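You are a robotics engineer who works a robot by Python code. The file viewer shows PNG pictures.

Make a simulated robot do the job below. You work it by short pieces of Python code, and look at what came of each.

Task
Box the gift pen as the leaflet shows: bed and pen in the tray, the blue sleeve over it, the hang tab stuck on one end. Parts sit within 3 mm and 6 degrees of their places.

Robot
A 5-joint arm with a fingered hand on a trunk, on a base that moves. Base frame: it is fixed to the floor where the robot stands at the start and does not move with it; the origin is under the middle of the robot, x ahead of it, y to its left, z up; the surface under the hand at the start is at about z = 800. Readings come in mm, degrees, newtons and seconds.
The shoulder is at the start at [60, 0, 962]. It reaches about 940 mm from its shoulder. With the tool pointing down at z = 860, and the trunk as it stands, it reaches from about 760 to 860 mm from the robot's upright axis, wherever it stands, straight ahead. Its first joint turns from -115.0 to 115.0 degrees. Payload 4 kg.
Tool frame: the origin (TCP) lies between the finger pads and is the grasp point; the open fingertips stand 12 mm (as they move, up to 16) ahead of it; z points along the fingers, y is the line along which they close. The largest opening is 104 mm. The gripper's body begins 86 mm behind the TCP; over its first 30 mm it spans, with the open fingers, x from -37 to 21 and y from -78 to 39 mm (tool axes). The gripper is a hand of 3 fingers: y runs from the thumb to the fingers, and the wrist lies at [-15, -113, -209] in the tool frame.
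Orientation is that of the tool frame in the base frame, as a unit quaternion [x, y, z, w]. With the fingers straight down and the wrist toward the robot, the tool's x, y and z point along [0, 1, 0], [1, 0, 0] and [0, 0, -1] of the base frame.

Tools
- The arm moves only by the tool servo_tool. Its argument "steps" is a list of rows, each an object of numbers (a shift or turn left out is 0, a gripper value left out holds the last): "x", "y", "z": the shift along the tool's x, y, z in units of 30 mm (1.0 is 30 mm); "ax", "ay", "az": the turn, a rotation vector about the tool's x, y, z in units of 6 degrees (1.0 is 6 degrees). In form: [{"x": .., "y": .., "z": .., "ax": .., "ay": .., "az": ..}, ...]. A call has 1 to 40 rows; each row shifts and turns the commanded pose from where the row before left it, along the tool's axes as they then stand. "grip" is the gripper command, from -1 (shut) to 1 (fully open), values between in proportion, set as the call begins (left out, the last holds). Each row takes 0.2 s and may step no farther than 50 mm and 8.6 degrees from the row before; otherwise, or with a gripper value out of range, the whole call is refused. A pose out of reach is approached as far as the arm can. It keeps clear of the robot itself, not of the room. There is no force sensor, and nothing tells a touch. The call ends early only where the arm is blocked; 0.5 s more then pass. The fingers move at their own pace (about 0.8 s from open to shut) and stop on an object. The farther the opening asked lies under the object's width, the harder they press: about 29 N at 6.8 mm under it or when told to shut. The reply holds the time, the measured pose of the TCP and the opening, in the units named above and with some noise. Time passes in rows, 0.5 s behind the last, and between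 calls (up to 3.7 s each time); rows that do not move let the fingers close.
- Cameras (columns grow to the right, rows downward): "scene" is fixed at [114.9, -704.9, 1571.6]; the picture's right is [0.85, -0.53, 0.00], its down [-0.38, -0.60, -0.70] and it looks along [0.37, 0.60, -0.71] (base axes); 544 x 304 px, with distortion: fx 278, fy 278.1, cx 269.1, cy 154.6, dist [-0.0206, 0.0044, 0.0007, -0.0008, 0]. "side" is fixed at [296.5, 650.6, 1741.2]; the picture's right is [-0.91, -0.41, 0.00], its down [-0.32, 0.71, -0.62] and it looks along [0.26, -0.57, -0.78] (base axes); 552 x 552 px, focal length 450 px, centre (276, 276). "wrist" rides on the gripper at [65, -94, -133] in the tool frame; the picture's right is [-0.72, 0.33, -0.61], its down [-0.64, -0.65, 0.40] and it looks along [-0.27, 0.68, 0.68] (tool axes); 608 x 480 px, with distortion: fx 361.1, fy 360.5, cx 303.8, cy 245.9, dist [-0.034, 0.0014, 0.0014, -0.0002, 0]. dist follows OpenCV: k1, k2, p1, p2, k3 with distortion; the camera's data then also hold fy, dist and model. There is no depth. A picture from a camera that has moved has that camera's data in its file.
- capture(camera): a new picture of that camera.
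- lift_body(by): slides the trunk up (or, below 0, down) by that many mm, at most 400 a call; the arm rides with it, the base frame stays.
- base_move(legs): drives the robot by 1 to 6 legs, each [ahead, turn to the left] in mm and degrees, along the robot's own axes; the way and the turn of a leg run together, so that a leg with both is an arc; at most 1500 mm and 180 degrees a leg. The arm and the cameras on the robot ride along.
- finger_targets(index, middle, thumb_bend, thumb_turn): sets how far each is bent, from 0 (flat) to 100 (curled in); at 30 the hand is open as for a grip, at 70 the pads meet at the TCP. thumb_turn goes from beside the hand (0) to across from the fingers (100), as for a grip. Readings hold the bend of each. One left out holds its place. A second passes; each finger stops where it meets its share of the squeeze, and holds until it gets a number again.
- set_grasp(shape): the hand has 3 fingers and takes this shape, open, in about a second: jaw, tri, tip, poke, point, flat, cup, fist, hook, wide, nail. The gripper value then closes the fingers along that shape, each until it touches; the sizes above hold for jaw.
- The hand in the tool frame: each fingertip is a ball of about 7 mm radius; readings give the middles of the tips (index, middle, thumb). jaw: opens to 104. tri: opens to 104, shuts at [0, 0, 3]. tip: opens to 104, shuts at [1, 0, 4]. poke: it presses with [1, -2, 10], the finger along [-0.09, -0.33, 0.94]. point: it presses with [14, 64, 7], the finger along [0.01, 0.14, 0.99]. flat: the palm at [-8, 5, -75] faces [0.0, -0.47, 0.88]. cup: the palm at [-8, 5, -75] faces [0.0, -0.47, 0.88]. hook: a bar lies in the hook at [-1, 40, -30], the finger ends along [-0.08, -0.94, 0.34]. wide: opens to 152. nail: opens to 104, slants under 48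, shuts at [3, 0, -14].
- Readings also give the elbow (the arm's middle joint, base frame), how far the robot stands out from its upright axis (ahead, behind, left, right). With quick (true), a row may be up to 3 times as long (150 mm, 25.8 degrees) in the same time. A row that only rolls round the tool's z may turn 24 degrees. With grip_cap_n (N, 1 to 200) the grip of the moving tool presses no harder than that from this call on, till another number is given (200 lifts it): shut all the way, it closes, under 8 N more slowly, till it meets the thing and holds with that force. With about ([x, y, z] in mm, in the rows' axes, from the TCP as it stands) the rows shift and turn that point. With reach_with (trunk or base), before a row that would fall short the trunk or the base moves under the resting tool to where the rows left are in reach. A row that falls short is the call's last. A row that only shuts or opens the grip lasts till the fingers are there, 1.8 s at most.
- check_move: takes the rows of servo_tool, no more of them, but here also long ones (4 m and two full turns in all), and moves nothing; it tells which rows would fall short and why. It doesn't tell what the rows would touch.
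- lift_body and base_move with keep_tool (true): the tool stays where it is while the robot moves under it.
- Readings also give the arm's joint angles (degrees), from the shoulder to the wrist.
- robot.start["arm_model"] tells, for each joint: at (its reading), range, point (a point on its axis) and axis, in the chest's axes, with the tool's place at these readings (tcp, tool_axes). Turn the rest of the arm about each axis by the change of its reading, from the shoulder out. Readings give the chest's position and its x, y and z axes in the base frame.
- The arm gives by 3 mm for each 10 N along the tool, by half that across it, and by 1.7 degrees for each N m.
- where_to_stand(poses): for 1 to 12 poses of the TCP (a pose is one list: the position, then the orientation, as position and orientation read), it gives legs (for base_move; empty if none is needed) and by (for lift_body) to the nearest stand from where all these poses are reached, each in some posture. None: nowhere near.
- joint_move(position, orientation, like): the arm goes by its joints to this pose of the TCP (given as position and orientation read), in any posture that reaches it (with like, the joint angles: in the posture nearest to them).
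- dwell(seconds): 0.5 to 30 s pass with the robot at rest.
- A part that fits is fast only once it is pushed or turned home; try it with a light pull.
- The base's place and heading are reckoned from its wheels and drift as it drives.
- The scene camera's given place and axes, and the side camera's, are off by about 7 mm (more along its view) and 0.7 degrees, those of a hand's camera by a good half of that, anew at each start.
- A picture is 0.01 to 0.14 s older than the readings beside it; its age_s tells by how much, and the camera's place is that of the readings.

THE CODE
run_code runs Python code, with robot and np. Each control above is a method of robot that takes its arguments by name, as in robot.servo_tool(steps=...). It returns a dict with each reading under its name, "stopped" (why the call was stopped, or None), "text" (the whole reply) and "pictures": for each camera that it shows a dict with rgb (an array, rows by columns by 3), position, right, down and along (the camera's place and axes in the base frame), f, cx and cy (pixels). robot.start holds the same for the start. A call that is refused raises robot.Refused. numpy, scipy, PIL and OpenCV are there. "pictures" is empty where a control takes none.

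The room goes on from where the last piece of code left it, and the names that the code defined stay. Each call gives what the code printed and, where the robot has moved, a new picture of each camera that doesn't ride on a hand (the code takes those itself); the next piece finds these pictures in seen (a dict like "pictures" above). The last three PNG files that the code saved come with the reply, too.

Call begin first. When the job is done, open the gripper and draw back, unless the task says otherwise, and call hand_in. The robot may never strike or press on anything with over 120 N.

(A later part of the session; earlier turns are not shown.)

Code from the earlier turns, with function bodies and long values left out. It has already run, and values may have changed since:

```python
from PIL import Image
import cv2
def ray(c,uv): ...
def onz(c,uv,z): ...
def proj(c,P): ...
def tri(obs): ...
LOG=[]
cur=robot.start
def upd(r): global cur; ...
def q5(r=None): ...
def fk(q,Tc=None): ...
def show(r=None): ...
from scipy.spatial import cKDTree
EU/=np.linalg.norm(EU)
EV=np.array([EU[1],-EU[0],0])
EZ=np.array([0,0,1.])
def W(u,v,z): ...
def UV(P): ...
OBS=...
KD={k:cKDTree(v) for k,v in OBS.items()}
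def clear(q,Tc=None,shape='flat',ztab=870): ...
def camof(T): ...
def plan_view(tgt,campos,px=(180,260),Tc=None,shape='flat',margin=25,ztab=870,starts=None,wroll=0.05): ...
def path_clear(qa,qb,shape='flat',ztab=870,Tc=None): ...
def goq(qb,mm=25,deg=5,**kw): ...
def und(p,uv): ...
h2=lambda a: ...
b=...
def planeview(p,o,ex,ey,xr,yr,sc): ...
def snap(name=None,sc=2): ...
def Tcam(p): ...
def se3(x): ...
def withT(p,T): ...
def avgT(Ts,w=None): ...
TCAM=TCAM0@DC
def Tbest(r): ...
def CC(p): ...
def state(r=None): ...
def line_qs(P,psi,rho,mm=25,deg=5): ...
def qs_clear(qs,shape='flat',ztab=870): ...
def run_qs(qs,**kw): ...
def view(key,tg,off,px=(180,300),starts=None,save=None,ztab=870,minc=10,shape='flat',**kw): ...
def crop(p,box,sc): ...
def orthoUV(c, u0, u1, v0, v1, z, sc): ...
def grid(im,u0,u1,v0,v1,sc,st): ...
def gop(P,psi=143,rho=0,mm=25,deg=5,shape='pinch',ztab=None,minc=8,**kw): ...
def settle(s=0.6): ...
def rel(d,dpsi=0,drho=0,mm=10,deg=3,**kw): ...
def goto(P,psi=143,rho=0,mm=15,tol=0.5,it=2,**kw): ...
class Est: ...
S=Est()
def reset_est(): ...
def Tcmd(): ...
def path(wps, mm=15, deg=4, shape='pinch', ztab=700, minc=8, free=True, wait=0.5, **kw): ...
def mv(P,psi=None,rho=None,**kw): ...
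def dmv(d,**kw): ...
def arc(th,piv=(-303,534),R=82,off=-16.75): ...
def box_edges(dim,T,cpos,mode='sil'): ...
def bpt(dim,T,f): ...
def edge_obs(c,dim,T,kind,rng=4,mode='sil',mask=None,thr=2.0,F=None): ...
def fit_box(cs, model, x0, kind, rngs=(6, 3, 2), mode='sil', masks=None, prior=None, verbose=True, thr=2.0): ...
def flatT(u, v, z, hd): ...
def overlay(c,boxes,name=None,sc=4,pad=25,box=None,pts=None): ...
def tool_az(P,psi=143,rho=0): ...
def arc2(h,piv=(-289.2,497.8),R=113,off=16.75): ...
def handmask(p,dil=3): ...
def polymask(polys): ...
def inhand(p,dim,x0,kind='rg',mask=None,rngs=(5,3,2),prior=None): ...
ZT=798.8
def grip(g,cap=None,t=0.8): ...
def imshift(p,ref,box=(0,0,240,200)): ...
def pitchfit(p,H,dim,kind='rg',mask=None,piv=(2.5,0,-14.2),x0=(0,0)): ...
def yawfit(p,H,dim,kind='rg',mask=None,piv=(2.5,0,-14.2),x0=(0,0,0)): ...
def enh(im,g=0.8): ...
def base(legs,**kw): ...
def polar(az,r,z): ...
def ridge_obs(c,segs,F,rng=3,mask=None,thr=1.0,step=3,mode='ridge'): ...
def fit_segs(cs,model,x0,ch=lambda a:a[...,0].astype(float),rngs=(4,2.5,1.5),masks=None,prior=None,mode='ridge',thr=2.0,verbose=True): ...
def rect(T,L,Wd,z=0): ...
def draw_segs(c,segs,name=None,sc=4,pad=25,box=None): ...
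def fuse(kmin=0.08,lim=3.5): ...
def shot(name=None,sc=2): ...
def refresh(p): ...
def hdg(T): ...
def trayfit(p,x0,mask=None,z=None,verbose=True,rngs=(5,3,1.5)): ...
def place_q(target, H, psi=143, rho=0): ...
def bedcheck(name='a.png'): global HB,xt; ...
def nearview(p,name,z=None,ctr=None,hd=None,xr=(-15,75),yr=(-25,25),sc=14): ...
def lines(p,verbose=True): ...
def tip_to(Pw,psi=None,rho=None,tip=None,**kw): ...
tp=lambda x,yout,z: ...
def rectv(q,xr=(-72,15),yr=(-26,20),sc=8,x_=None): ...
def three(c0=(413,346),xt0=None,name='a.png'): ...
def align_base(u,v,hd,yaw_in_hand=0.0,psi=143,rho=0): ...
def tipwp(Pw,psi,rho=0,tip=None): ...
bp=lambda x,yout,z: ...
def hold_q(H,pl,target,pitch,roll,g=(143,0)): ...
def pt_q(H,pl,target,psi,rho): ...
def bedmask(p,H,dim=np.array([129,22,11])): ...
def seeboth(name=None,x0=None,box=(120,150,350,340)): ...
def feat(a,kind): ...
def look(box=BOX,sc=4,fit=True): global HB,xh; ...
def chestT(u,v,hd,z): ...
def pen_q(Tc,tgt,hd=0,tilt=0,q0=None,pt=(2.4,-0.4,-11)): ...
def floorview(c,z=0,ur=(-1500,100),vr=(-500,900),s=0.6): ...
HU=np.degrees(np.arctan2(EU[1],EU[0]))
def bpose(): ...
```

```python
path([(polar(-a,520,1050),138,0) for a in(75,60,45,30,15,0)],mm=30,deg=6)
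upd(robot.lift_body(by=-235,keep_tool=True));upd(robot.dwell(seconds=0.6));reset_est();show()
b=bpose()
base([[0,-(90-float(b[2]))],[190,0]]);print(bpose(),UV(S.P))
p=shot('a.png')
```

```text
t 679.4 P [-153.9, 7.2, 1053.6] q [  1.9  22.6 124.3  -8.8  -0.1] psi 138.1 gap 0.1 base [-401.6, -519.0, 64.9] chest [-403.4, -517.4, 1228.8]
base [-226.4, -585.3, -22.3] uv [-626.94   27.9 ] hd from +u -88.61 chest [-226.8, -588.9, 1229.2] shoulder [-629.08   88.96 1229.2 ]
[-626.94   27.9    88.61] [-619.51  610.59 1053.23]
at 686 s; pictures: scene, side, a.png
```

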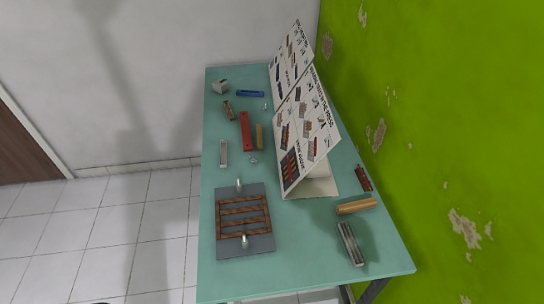

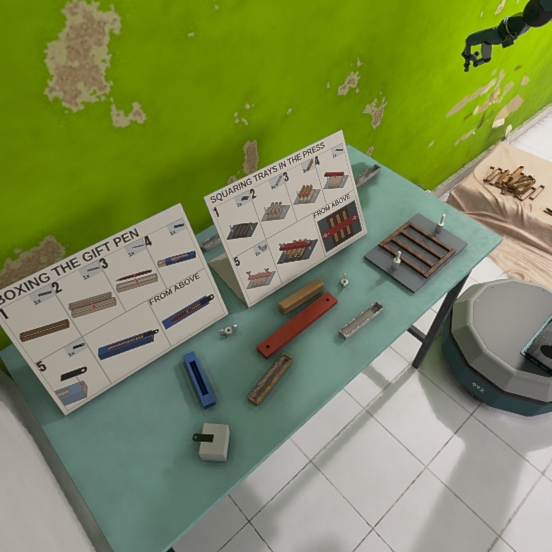

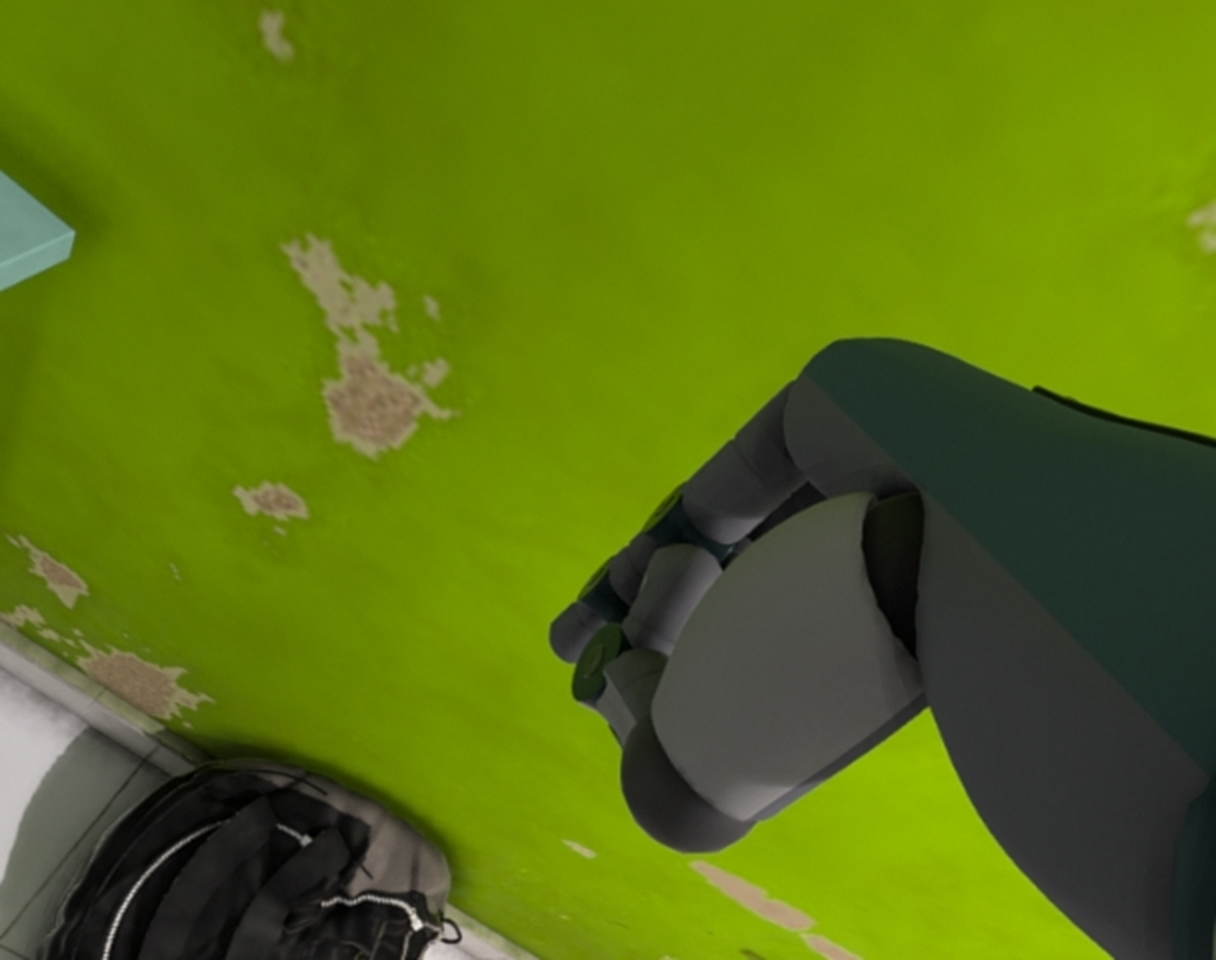

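```python
print('corner',UV(onz(p,[h2((75,234))],ZT)))
for l in LOG[-8:]:
    print(str(l)[:260].replace('\n',' | '))
sd=seen['side']
Image.fromarray(enh(crop(sd,(380,220,552,440),5))).save('a.png')
```

```text
corner [[-345.99  811.62  798.8 ]]
{'stopped': None, 't': 668.6, 'position': [65.1, -674.3, 1041.9], 'orientation': [0.852, 0.523, 0.013, 0.022], 'finger_gap': 0.1, 'shape': 'poke', 'bend': [71.0, 93.0, 100.0, 100.0], 'fingertips': [[1.5, 0.6, 2.8], [-9.3, -4.8, -47.3], [5.8, -2.9, -41.4]], 'jo
{'stopped': None, 't': 669.3, 'position': [65.1, -670.6, 1041.2], 'orientation': [0.852, 0.523, 0.013, 0.022], 'finger_gap': 0.1, 'shape': 'poke', 'bend': [71.0, 93.0, 100.0, 100.0], 'fingertips': [[1.5, 0.6, 2.8], [-9.3, -4.8, -47.3], [5.8, -2.9, -41.4]], 'jo
{'stopped': None, 't': 675.6, 'position': [-153.7, 8.5, 1051.3], 'orientation': [0.232, 0.972, 0.042, 0.012], 'finger_gap': 0.1, 'shape': 'poke', 'bend': [71.0, 93.0, 100.0, 100.0], 'fingertips': [[1.5, 0.6, 2.8], [-9.3, -4.8, -47.3], [5.8, -2.9, -41.4]], 'joi
{'stopped': None, 't': 676.1, 'position': [-154.6, 8.5, 1051.6], 'orientation': [0.232, 0.972, 0.042, 0.012], 'finger_gap': 0.1, 'shape': 'poke', 'bend': [71.0, 93.0, 100.0, 100.0], 'fingertips': [[1.5, 0.6, 2.8], [-9.3, -4.8, -47.3], [5.8, -2.9, -41.4]], 'joi
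{'stopped': None, 't': 678.8, 'position': [-153.9, 7.2, 1053.6], 'orientation': [0.232, 0.972, 0.042, 0.012], 'finger_gap': 0.1, 'shape': 'poke', 'bend': [71.0, 93.0, 100.0, 100.0], 'fingertips': [[1.5, 0.6, 2.8], [-9.3, -4.8, -47.3], [5.8, -2.9, -41.4]], 'joi
{'stopped': None, 't': 679.4, 'position': [-153.9, 7.2, 1053.6], 'orientation': [0.232, 0.972, 0.042, 0.012], 'finger_gap': 0.1, 'shape': 'poke', 'bend': [71.0, 93.0, 100.0, 100.0], 'fingertips': [[1.5, 0.6, 2.8], [-9.3, -4.8, -47.3], [5.8, -2.9, -41.4]], 'joi
{'stopped': None, 't': 685.1, 'position': [310.0, -812.1, 1053.3], 'orientation': [0.839, 0.542, 0.022, 0.038], 'finger_gap': 0.1, 'shape': 'poke', 'bend': [71.0, 93.0, 100.0, 100.0], 'fingertips': [[1.5, 0.6, 2.8], [-9.3, -4.8, -47.3], [5.8, -2.9, -41.4]], 'j
{'stopped': None, 't': 685.8, 'position': [310.3, -812.2, 1053.1], 'orientation': [0.839, 0.542, 0.022, 0.038], 'finger_gap': 0.1, 'shape': 'poke', 'bend': [71.0, 93.0, 100.0, 100.0], 'fingertips': [[1.5, 0.6, 2.8], [-9.3, -4.8, -47.3], [5.8, -2.9, -41.4]], 'j
at 686 s; pictures: a.png
```

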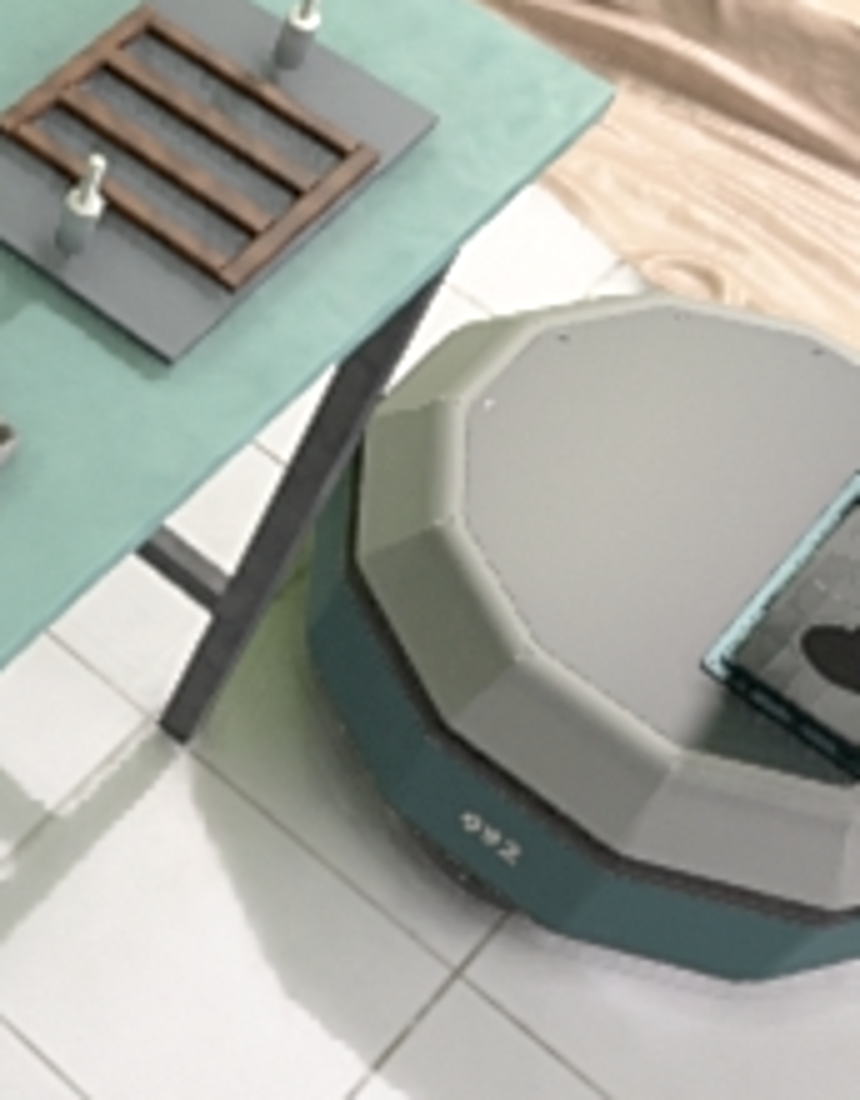

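```python
r=upd(robot.lift_body(by=-230));print(r['text'][:120]);upd(robot.dwell(seconds=0.6));reset_est();show()
mv(polar(0,540,1060),120,0,mm=25);show()
base([[45,0],[0,46],[15,0]]);print(bpose(),UV(S.P))
p=shot('a.png')
```

```text
t: 689.1
position: [310.1, -812.8, 822.5]
orientation: [0.839, 0.542, 0.022, 0.038]
finger_gap: 0.1
shape: poke
bend: [7
t 689.7 P [310.0, -812.7, 822.2] q [  1.9  22.8 124.1  -9.   -0.2] psi 137.9 gap 0.1 base [-226.3, -585.3, -22.3] chest [-227.8, -588.4, 1000.0]
t 692.6 P [329.3, -816.7, 1059.0] q [  1.5  -2.4 120.4   2.1   0.1] psi 120.1 gap 0.1 base [-226.3, -585.3, -22.3] chest [-227.8, -588.4, 1000.0]
base [-172.1, -599.5, 22.0] uv [-618.12   83.33] hd from +u -44.31 chest [-172.5, -599.7, 999.4] shoulder [-575.29  124.71  999.4 ]
[-618.12   83.33   44.31] [-185.61  499.48 1059.34]
at 697 s; pictures: scene, side, a.png
```

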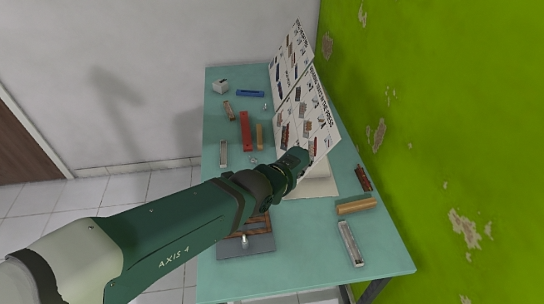

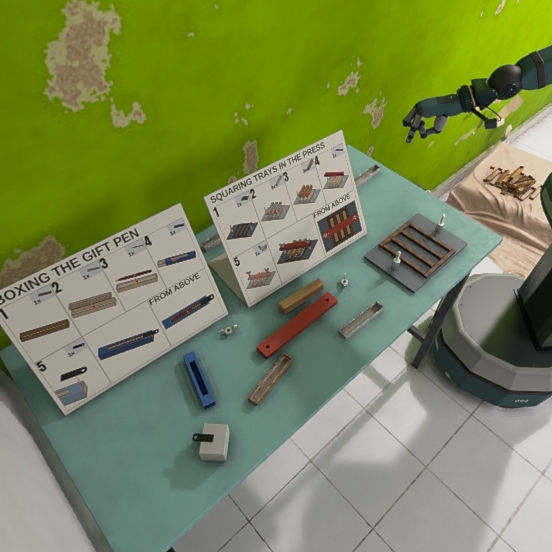

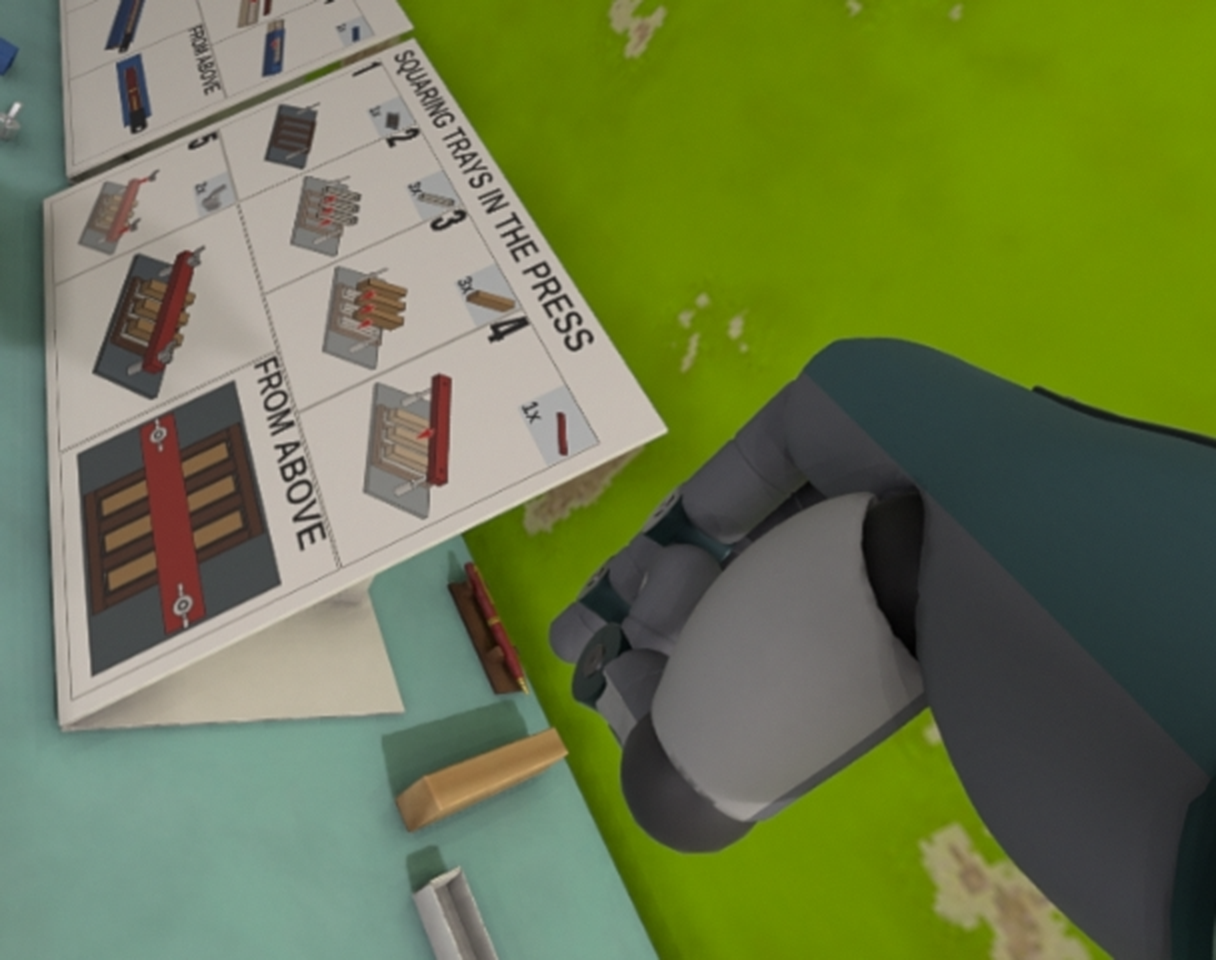

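```python
v1=p
print('tip',UV(onz(p,[h2((527,691))],817)),'cap',UV(onz(p,[h2((469,565))],817)))
print('edge',UV(onz(p,[h2((463,535)),h2((560,747)),h2((657,959))],ZT)))
print('plate',UV(onz(p,[h2((403,712)),h2((62,730))],ZT+1)))
print('top',UV(onz(p,[h2((666,430))],1078)))
upd(robot.set_grasp(shape='nail'));grip(-0.5,cap=5)
q,c,lean=pen_q(S.Tc,W(-30,785,817));print(q,c,lean)
```

```text
tip [[-87.06 785.53 817.  ]] cap [[ 29.22 785.78 817.  ]]
edge [[  77.65  819.94  798.8 ]
 [-128.35  817.3   798.8 ]
 [-285.23  814.23  798.8 ]]
plate [[-82.26 681.28 799.8 ]
 [-69.04 491.75 799.8 ]]
top [[-106.81  589.84 1078.  ]]
grip -0.5 gap 25.8 [[2.5, 19.6, -13.8], [-8.5, -4.2, -47.2], [1.9, -21.1, -14.9]] [71.0, 93.0, 50.0, 100.0]
[ 8.69 76.68 31.01 23.14 49.39] 6.534172245476531e-27 35.07599761564913
at 701 s; pictures: scene, side
```

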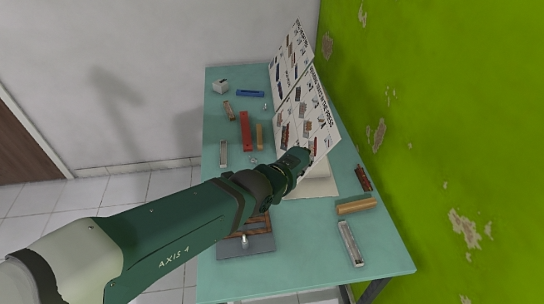

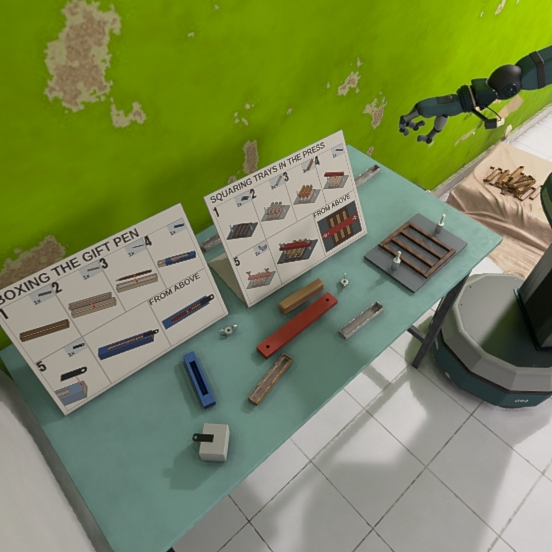

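```python
OBS0={k:v.copy() for k,v in OBS.items()}
def shift_obs(du,dv,rot=0,c0=(-38,798)):
    global KD
    a=np.radians(rot);R=np.array([[np.cos(a),-np.sin(a)],[np.sin(a),np.cos(a)]])
    for k,v in OBS0.items():
        U=UV(v);uv=(U[:,:2]-c0)@R.T+c0+[du,dv];OBS[k]=uv[:,:1]*EU+uv[:,1:]*EV+U[:,2:]*EZ;KD[k]=cKDTree(OBS[k])
shift_obs(10,-12,0.9)
U=UV(OBS['l2']);m=U[:,0]<-55
im=np.array(crop(v1,(0,0,608,480),2))
for u in proj(v1,OBS['l2'][m])*2+.5: cv2.circle(im,(int(u[0]),int(u[1])),2,(255,0,0),-1)
Image.fromarray(im).save('b.png');print(UV(v1['position']))
def q2w(q): return (fk(q,S.Tc)[:3,3],q[1:4].sum(),q[4])
qh,c,lean=pen_q(S.Tc,W(-110,740,900));print(qh,lean,clear(qh,S.Tc,'nail',800))
qa,c,lean=pen_q(S.Tc,W(-220,640,980));print(qa,lean,clear(qa,S.Tc,'nail',800))
path([(W(-230,560,1040),125,15),q2w(qa),q2w(qh)],shape='nail',ztab=800,minc=25,mm=20)
v2=shot('a.png')
```

```text
[-236.75  352.05 1147.93]
[11.35 48.88 69.28 14.82 45.4 ] 31.40675649422032 {'l2': 21.3020846476508, 'l1': 464.5043104688533, 'wallb': 47.400264160314606, 'walll': 970.3336816235388, 'press': 229.56377895230247, 'table': 93.35202394423709}
[ 14.37  20.25 101.98  12.79  41.07] 27.679227063182317 {'l2': 143.9192578991918, 'l1': 581.7529723838411, 'wallb': 145.5421485780408, 'walll': 1072.9797404573574, 'press': 212.46116075296143, 'table': 173.47087789258273}
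Traceback (most recent call last):
  File "code116", line 15, in <module>
    path([(W(-230,560,1040),125,15),q2w(qa),q2w(qh)],shape='nail',ztab=800,minc=25,mm=20)
    ~~~~^^^^^^^^^^^^^^^^^^^^^^^^^^^^^^^^^^^^^^^^^^^^^^^^^^^^^^^^^^^^^^^^^^^^^^^^^^^^^^^^^
  File "code25", line 30, in path
    if min(pc.values())<minc: raise Exception('not clear %s'%pc)
                              ^^^^^^^^^^^^^^^^^^^^^^^^^^^^^^^^^^
Exception: not clear {'l2': 21, 'l1': 465, 'wallb': 47, 'walll': 970, 'press': 208, 'table': 93}
at 701 s; pictures: b.png
```

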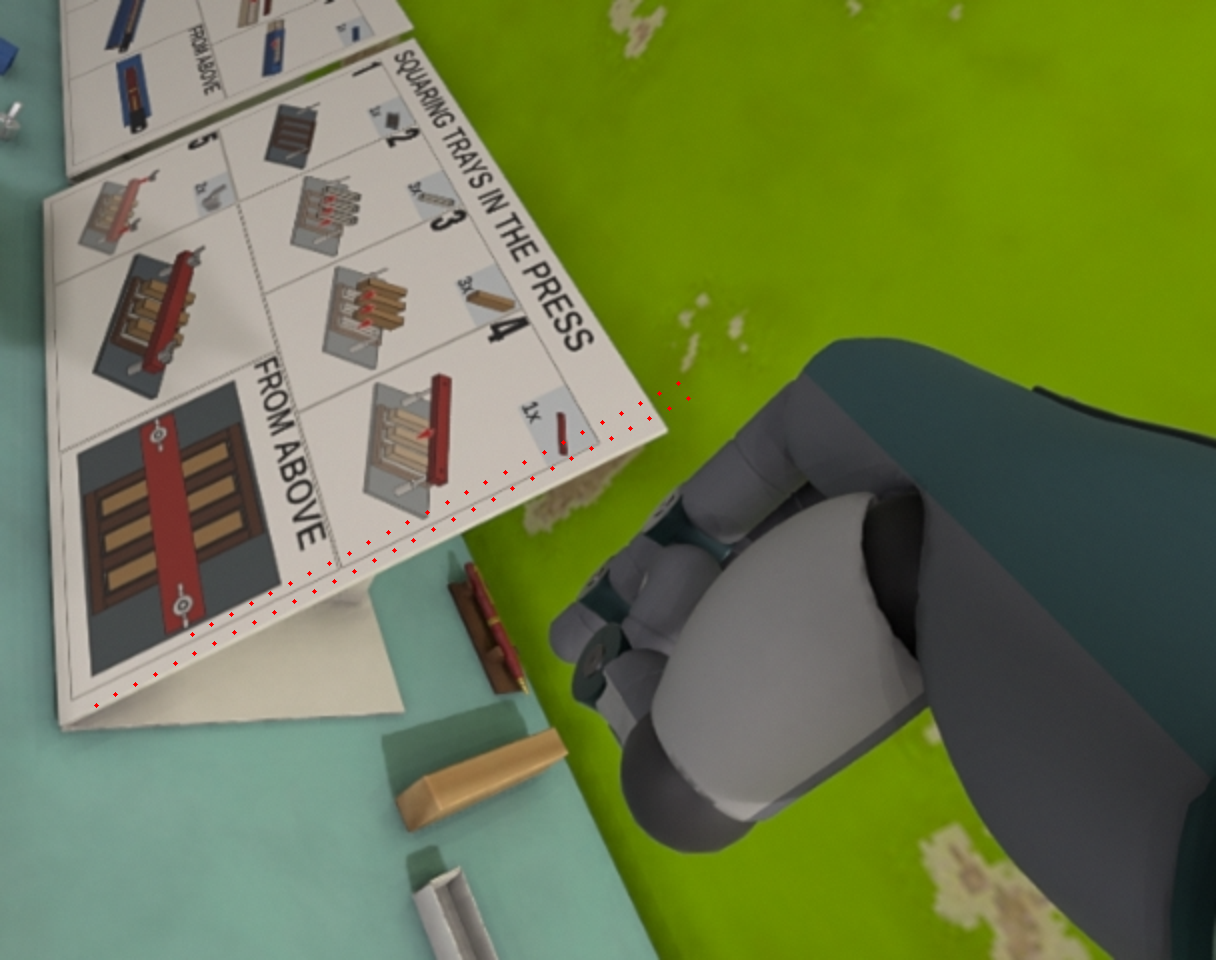

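```python
qh,c,lean=pen_q(S.Tc,W(-170,760,890));print(qh,lean,clear(qh,S.Tc,'nail',800))
path([(W(-230,560,1040),125,15),q2w(qa)],shape='nail',ztab=800,minc=25,mm=20)
v2=shot('a.png')
path([q2w(qh)],shape='nail',ztab=800,minc=20,mm=15)
v3=shot('b.png')
```

```text
[15.89 47.6  71.55 16.76 38.93] 25.935348961289453 {'l2': 72.99249356108524, 'l1': 510.9046936633846, 'wallb': 27.01208693915538, 'walll': 1016.9476634551863, 'press': 247.26295469825925, 'table': 83.52292168415033}
at 707 s; pictures: scene, side, a.png, b.png
```

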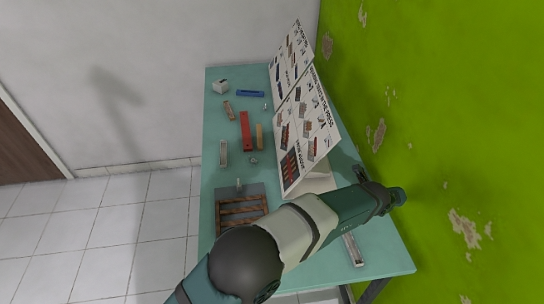

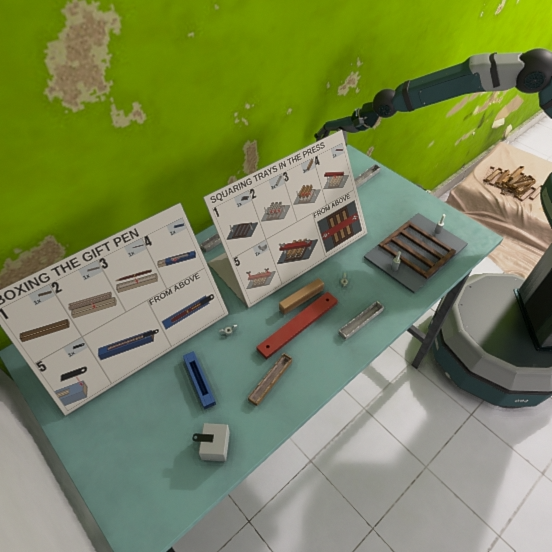

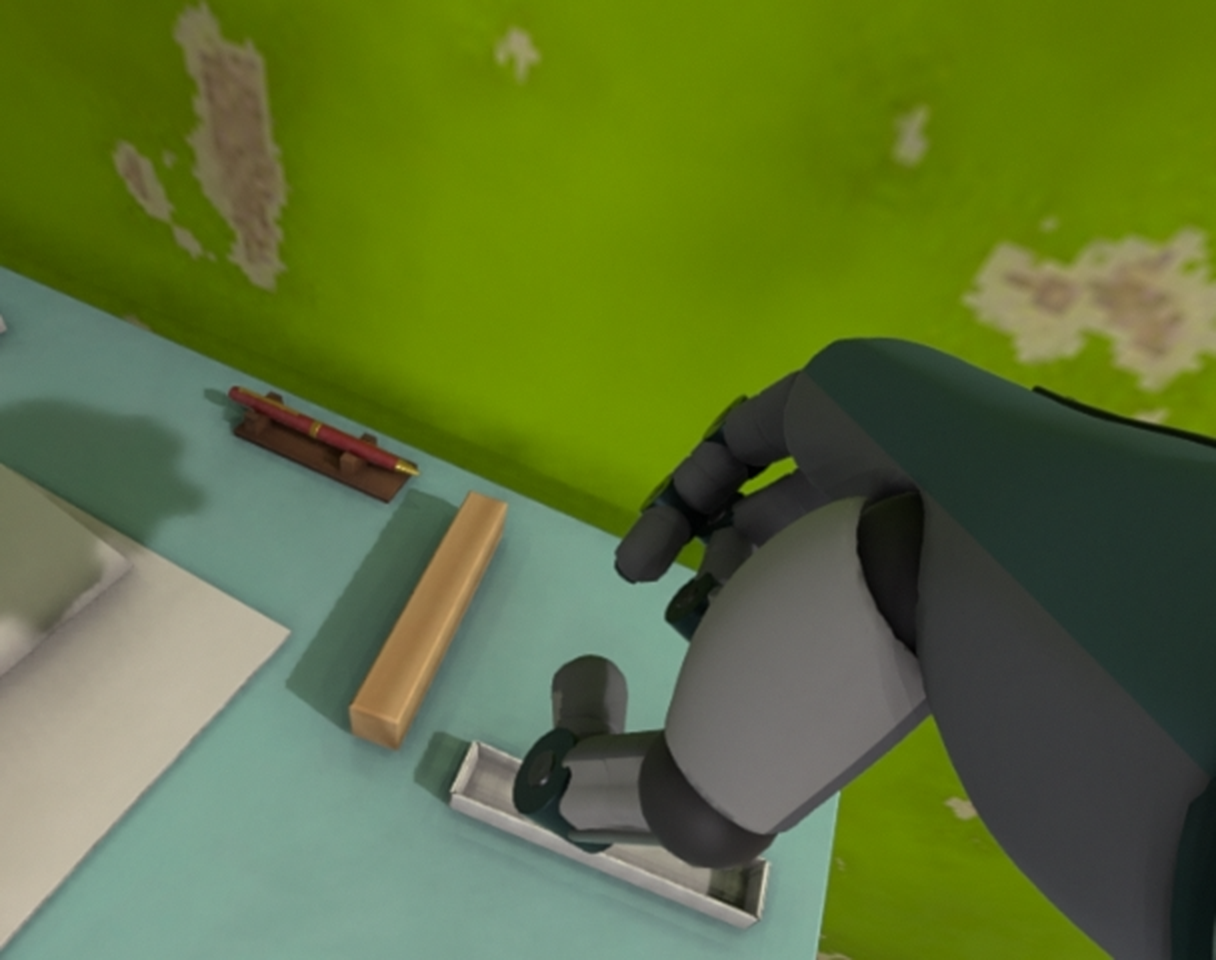

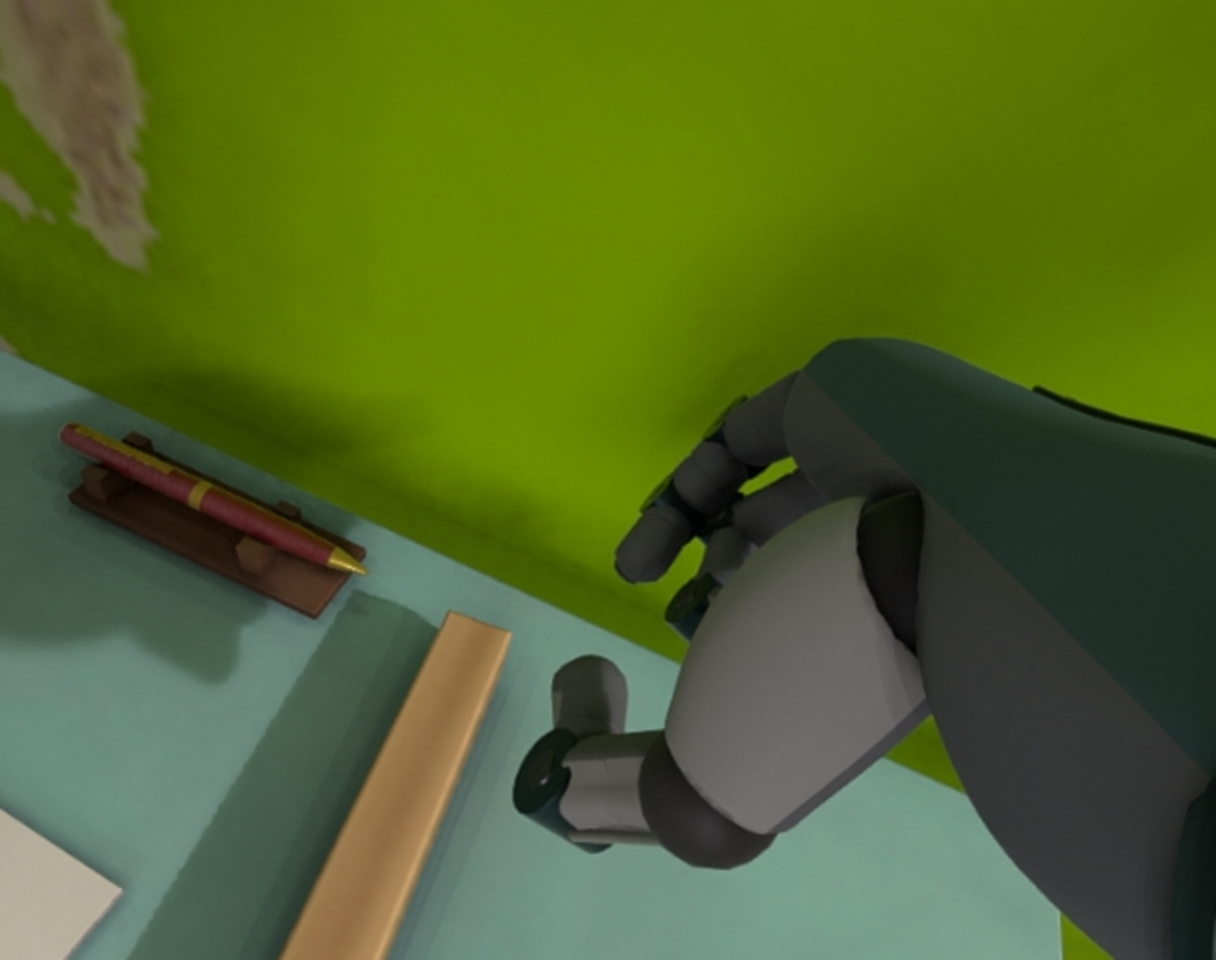

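```python
v2=refresh(v2);v3=refresh(v3)
for nm,obs in dict(tip=[(v2,(417,471)),(v3,(367,573))],tip3=[(v1,(527,691)),(v2,(417,471)),(v3,(367,573))],cap=[(v2,(230,392)),(v3,(61,431))],stain=[(v2,(271,288)),(v3,(143,268))],blk=[(v2,(471,491)),(v3,(449,611))],plate=[(v2,(290,632)),(v3,(122,890))],rest=[(v2,(388,502)),(v3,(316,618))]).items():
    P,e=tri([(c,h2(u)) for c,u in obs]);print(nm,UV(P),e)
cT=withT(v3,TCAM)
for u in[(745,397),(720,418),(670,477),(645,505),(618,545),(632,582),(803,372),(850,340),(900,340)]:
    d=ray(cT,[h2(u)])[0];o=np.array(cT['position']);print(u,[(o+d*(xx-o[0])/d[0]).round(1) for xx in(2.4,10)])
Image.fromarray(enh(crop(v3,(20,195,200,320),8),0.7)).save('a.png')
```

```text
tip [-93.68 779.18 828.5 ] [array([0.5, 0.1]), array([-0.8, -0.2])]
tip3 [-88.01 787.33 816.04] [array([0.6, 0.8]), array([-0.6,  1.1]), array([-1.3, -2.1])]
cap [ 22.62 779.23 826.84] [array([-0., -0.]), array([0. , 0.1])]
stain [ 39.65 841.29 852.33] [array([0.1, 0.8]), array([-0.2, -1.3])]
blk [-124.95  777.11  833.13] [array([-0.7, -0. ]), array([1.1, 0. ])]
plate [-84.81 680.26 804.89] [array([0.3, 0.1]), array([-0.5, -0.2])]
rest [-82.51 767.6  808.27] [array([-0.1, -0. ]), array([0.2, 0.1])]
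(745, 397) [array([  2.4,  75.5, -31.5]), array([ 10. ,  55.4, -43.9])]
(720, 418) [array([  2.4,  72.3, -22.6]), array([ 10. ,  52.6, -36. ])]
(670, 477) [array([ 2.4, 54.5, -8.4]), array([ 10. ,  36.8, -23.5])]
(645, 505) [array([ 2.4, 46.6, -1.1]), array([ 10. ,  29.9, -17. ])]
(618, 545) [array([ 2.4, 32.8,  4. ]), array([ 10. ,  17.7, -12.6])]
(632, 582) [array([  2.4,  11.7, -12.5]), array([ 10. ,  -0.8, -27.1])]
(803, 372) [array([  2.4,  67.7, -53.8]), array([ 10. ,  48.6, -63.5])]
(850, 340) [array([  2.4,  68.9, -68.1]), array([ 10. ,  49.6, -76.1])]
(900, 340) [array([  2.4,  53. , -83. ]), array([ 10. ,  35.5, -89.3])]
at 707 s; pictures: a.png
```

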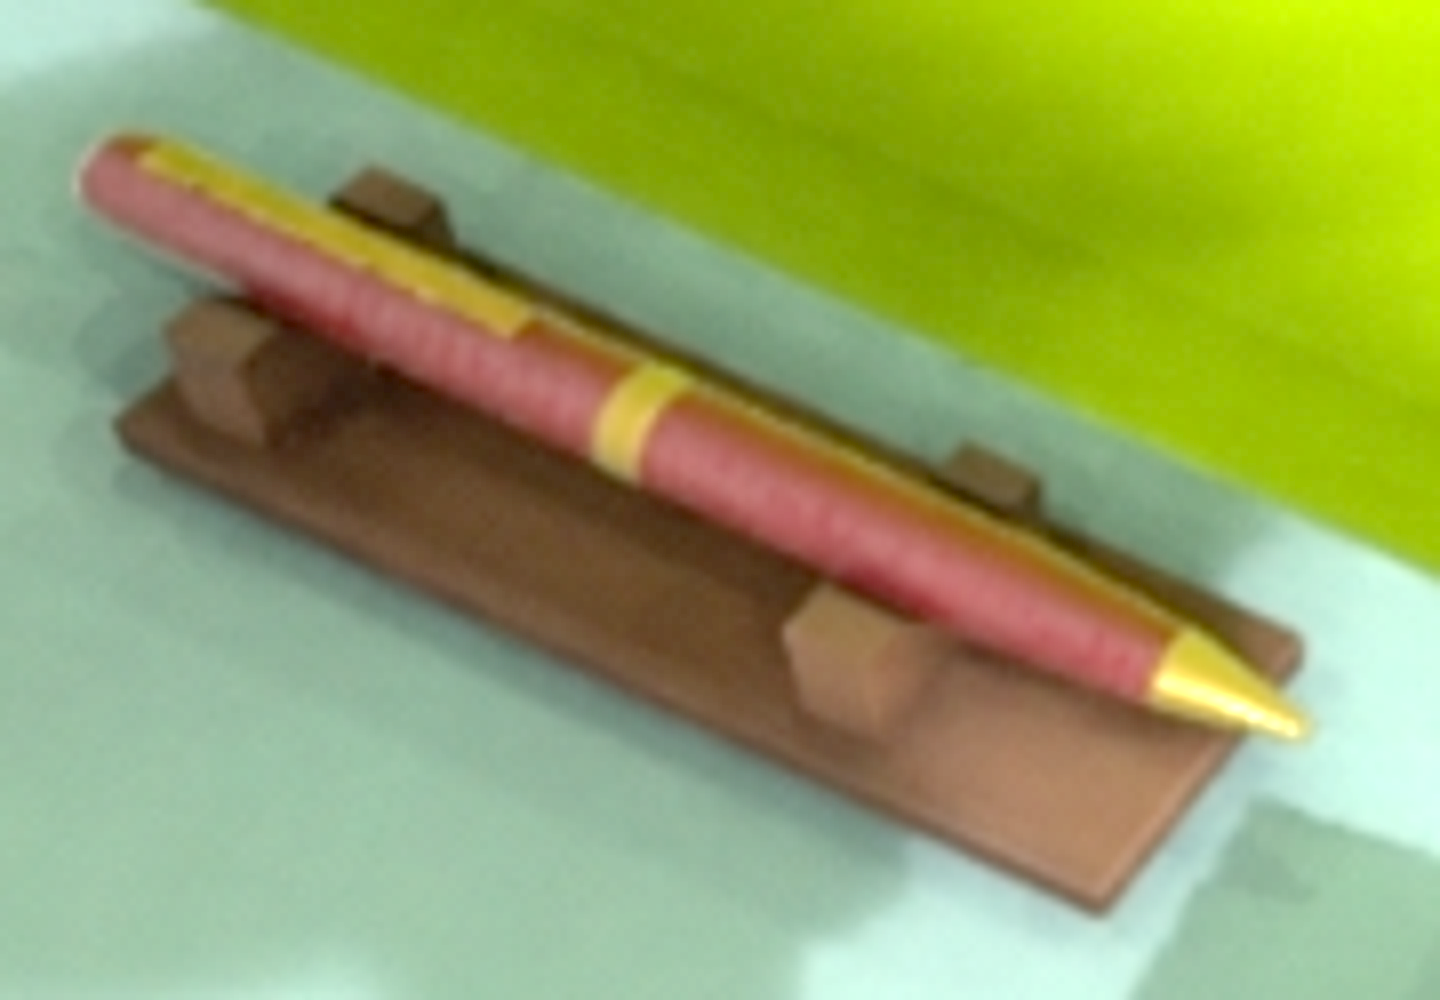

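```python
vv=[v3]
for t in((-125,772,868),(-75,776,852),(-35,778,843)):
    q,c,lean=pen_q(S.Tc,W(*t),hd=0.3);print(t,q.round(1),round(lean,1),{k:round(x) for k,x in clear(q,S.Tc,'nail',800).items()})
for t in((-125,772,868),(-75,776,852)):
    q,c,lean=pen_q(S.Tc,W(*t),hd=0.3)
    path([q2w(q)],shape='nail',ztab=800,minc=8,mm=8);vv.append(shot())
Image.fromarray(np.hstack([enh(crop(q,(40,150,360,400),3),0.7) for q in vv[1:]])).save('a.png')
```

```text
(-125, 772, 868) [13.5 55.2 62.  17.  42.7] 29.0 {'l2': 56, 'l1': 474, 'wallb': 17, 'walll': 979, 'press': 222, 'table': 61}
(-75, 776, 852) [10.8 62.9 51.3 18.2 46.7] 32.6 {'l2': 47, 'l1': 434, 'wallb': 12, 'walll': 937, 'press': 194, 'table': 45}
(-35, 778, 843) [ 8.7 70.3 39.4 20.8 49.9] 35.5 {'l2': 48, 'l1': 402, 'wallb': 11, 'walll': 904, 'press': 167, 'table': 36}
at 712 s; pictures: scene, side, a.png
```

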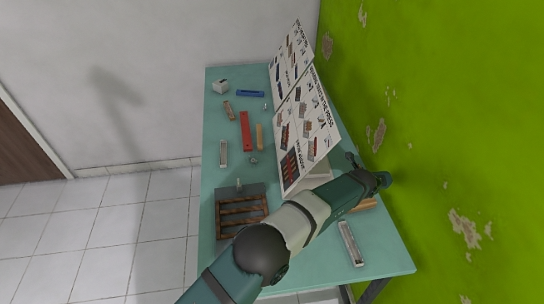

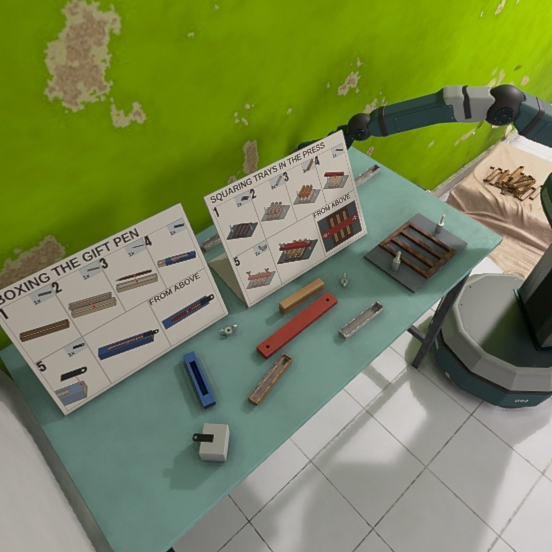

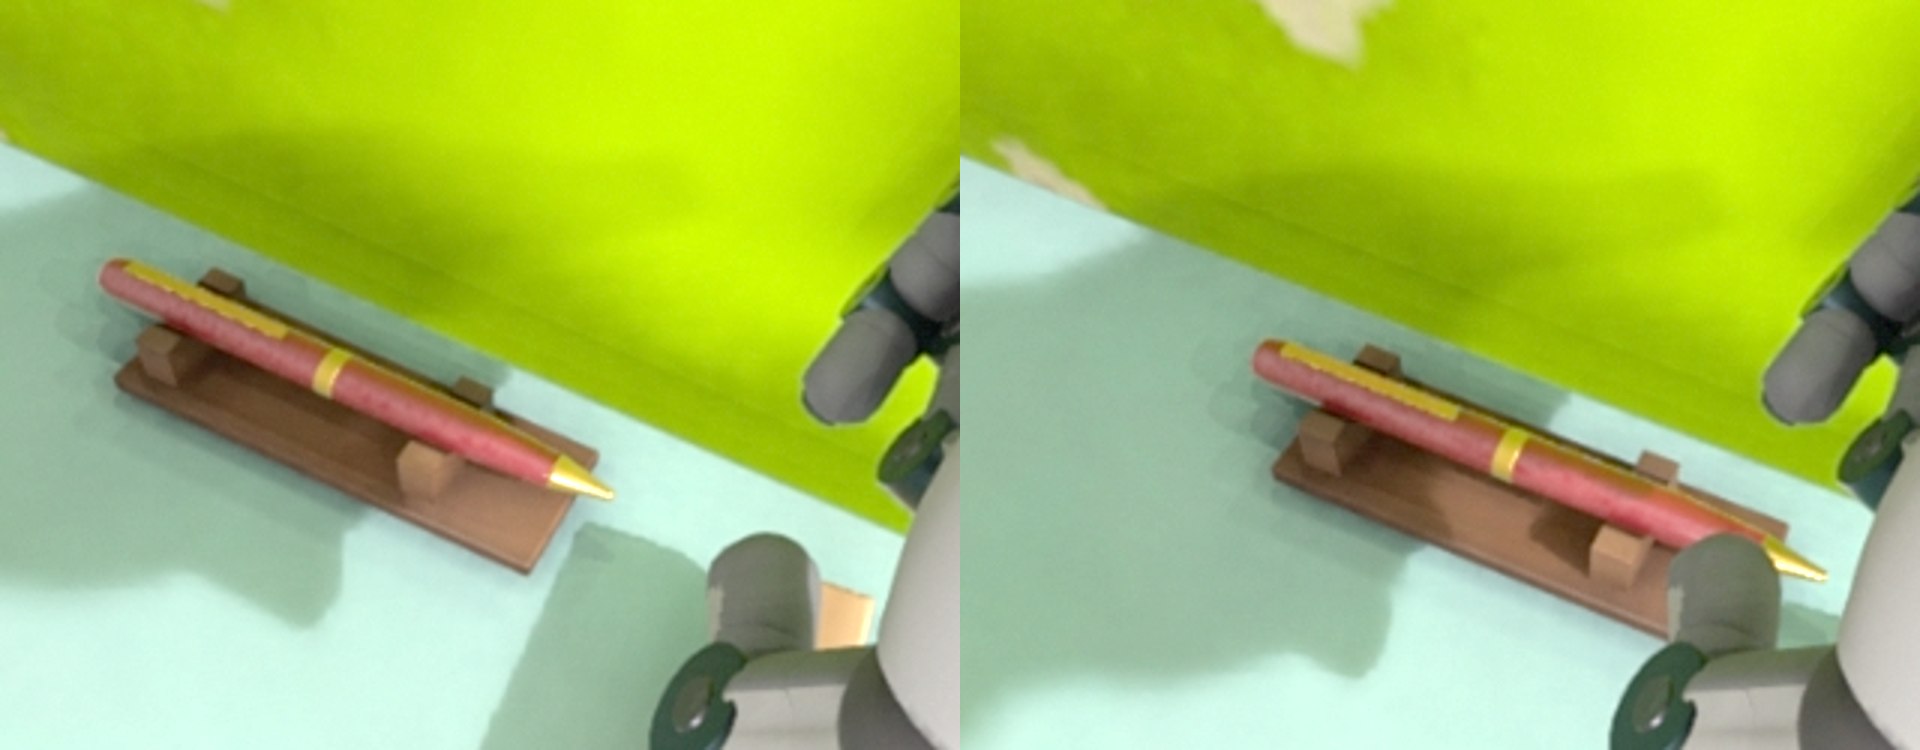

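```python
q,c,lean=pen_q(S.Tc,W(-33,779,843),hd=0.3)
path([q2w(q)],shape='nail',ztab=800,minc=6,mm=8);vv.append(shot())
vv=[refresh(q) for q in vv]
def gridcrop(p,box,sc,g=0.7):
    im=enh(crop(p,box,sc),g).copy()
    for x in range((box[0]//10+1)*10,box[2],10):
        X=int((x-box[0]+.5)*sc-.5);cv2.line(im,(X,0),(X,8),(255,255,255),1);cv2.putText(im,str(x),(X-12,20),0,0.38,(0,0,255),1)
    for y in range((box[1]//10+1)*10,box[3],10):
        Y=int((y-box[1]+.5)*sc-.5);cv2.line(im,(0,Y),(8,Y),(255,255,255),1);cv2.putText(im,str(y),(10,Y+4),0,0.38,(0,0,255),1)
    return im
def rectpen(p,z=817,ur=(-100,45),vr=(765,805),sc=10):
    im=enh(planeview(p,W(0,0,z),-EU,EV,(-ur[1],-ur[0]),vr,sc),0.7).copy()
    for u in range(-100,45,10):
        X=int((ur[1]-u)*sc);cv2.line(im,(X,0),(X,10),(0,0,255),1);cv2.putText(im,str(u),(X-10,24),0,0.4,(0,0,255),1)
    for v in range(vr[0],vr[1],5):
        Y=int((vr[1]-v)*sc);cv2.line(im,(0,Y),(10,Y),(0,0,255),1);cv2.putText(im,str(v),(12,Y+4),0,0.4,(0,0,255),1)
    return im
Image.fromarray(np.vstack([rectpen(q,vr=(772,802)) for q in vv])).save('a.png')
for q in vv: print(UV(q['position']))
```

```text
[-167.1   665.45 1031.33]
[-128.68  677.42 1009.51]
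[-87.68 681.19 992.87]
[-53.27 683.99 982.66]
at 714 s; pictures: scene, side, a.png
```

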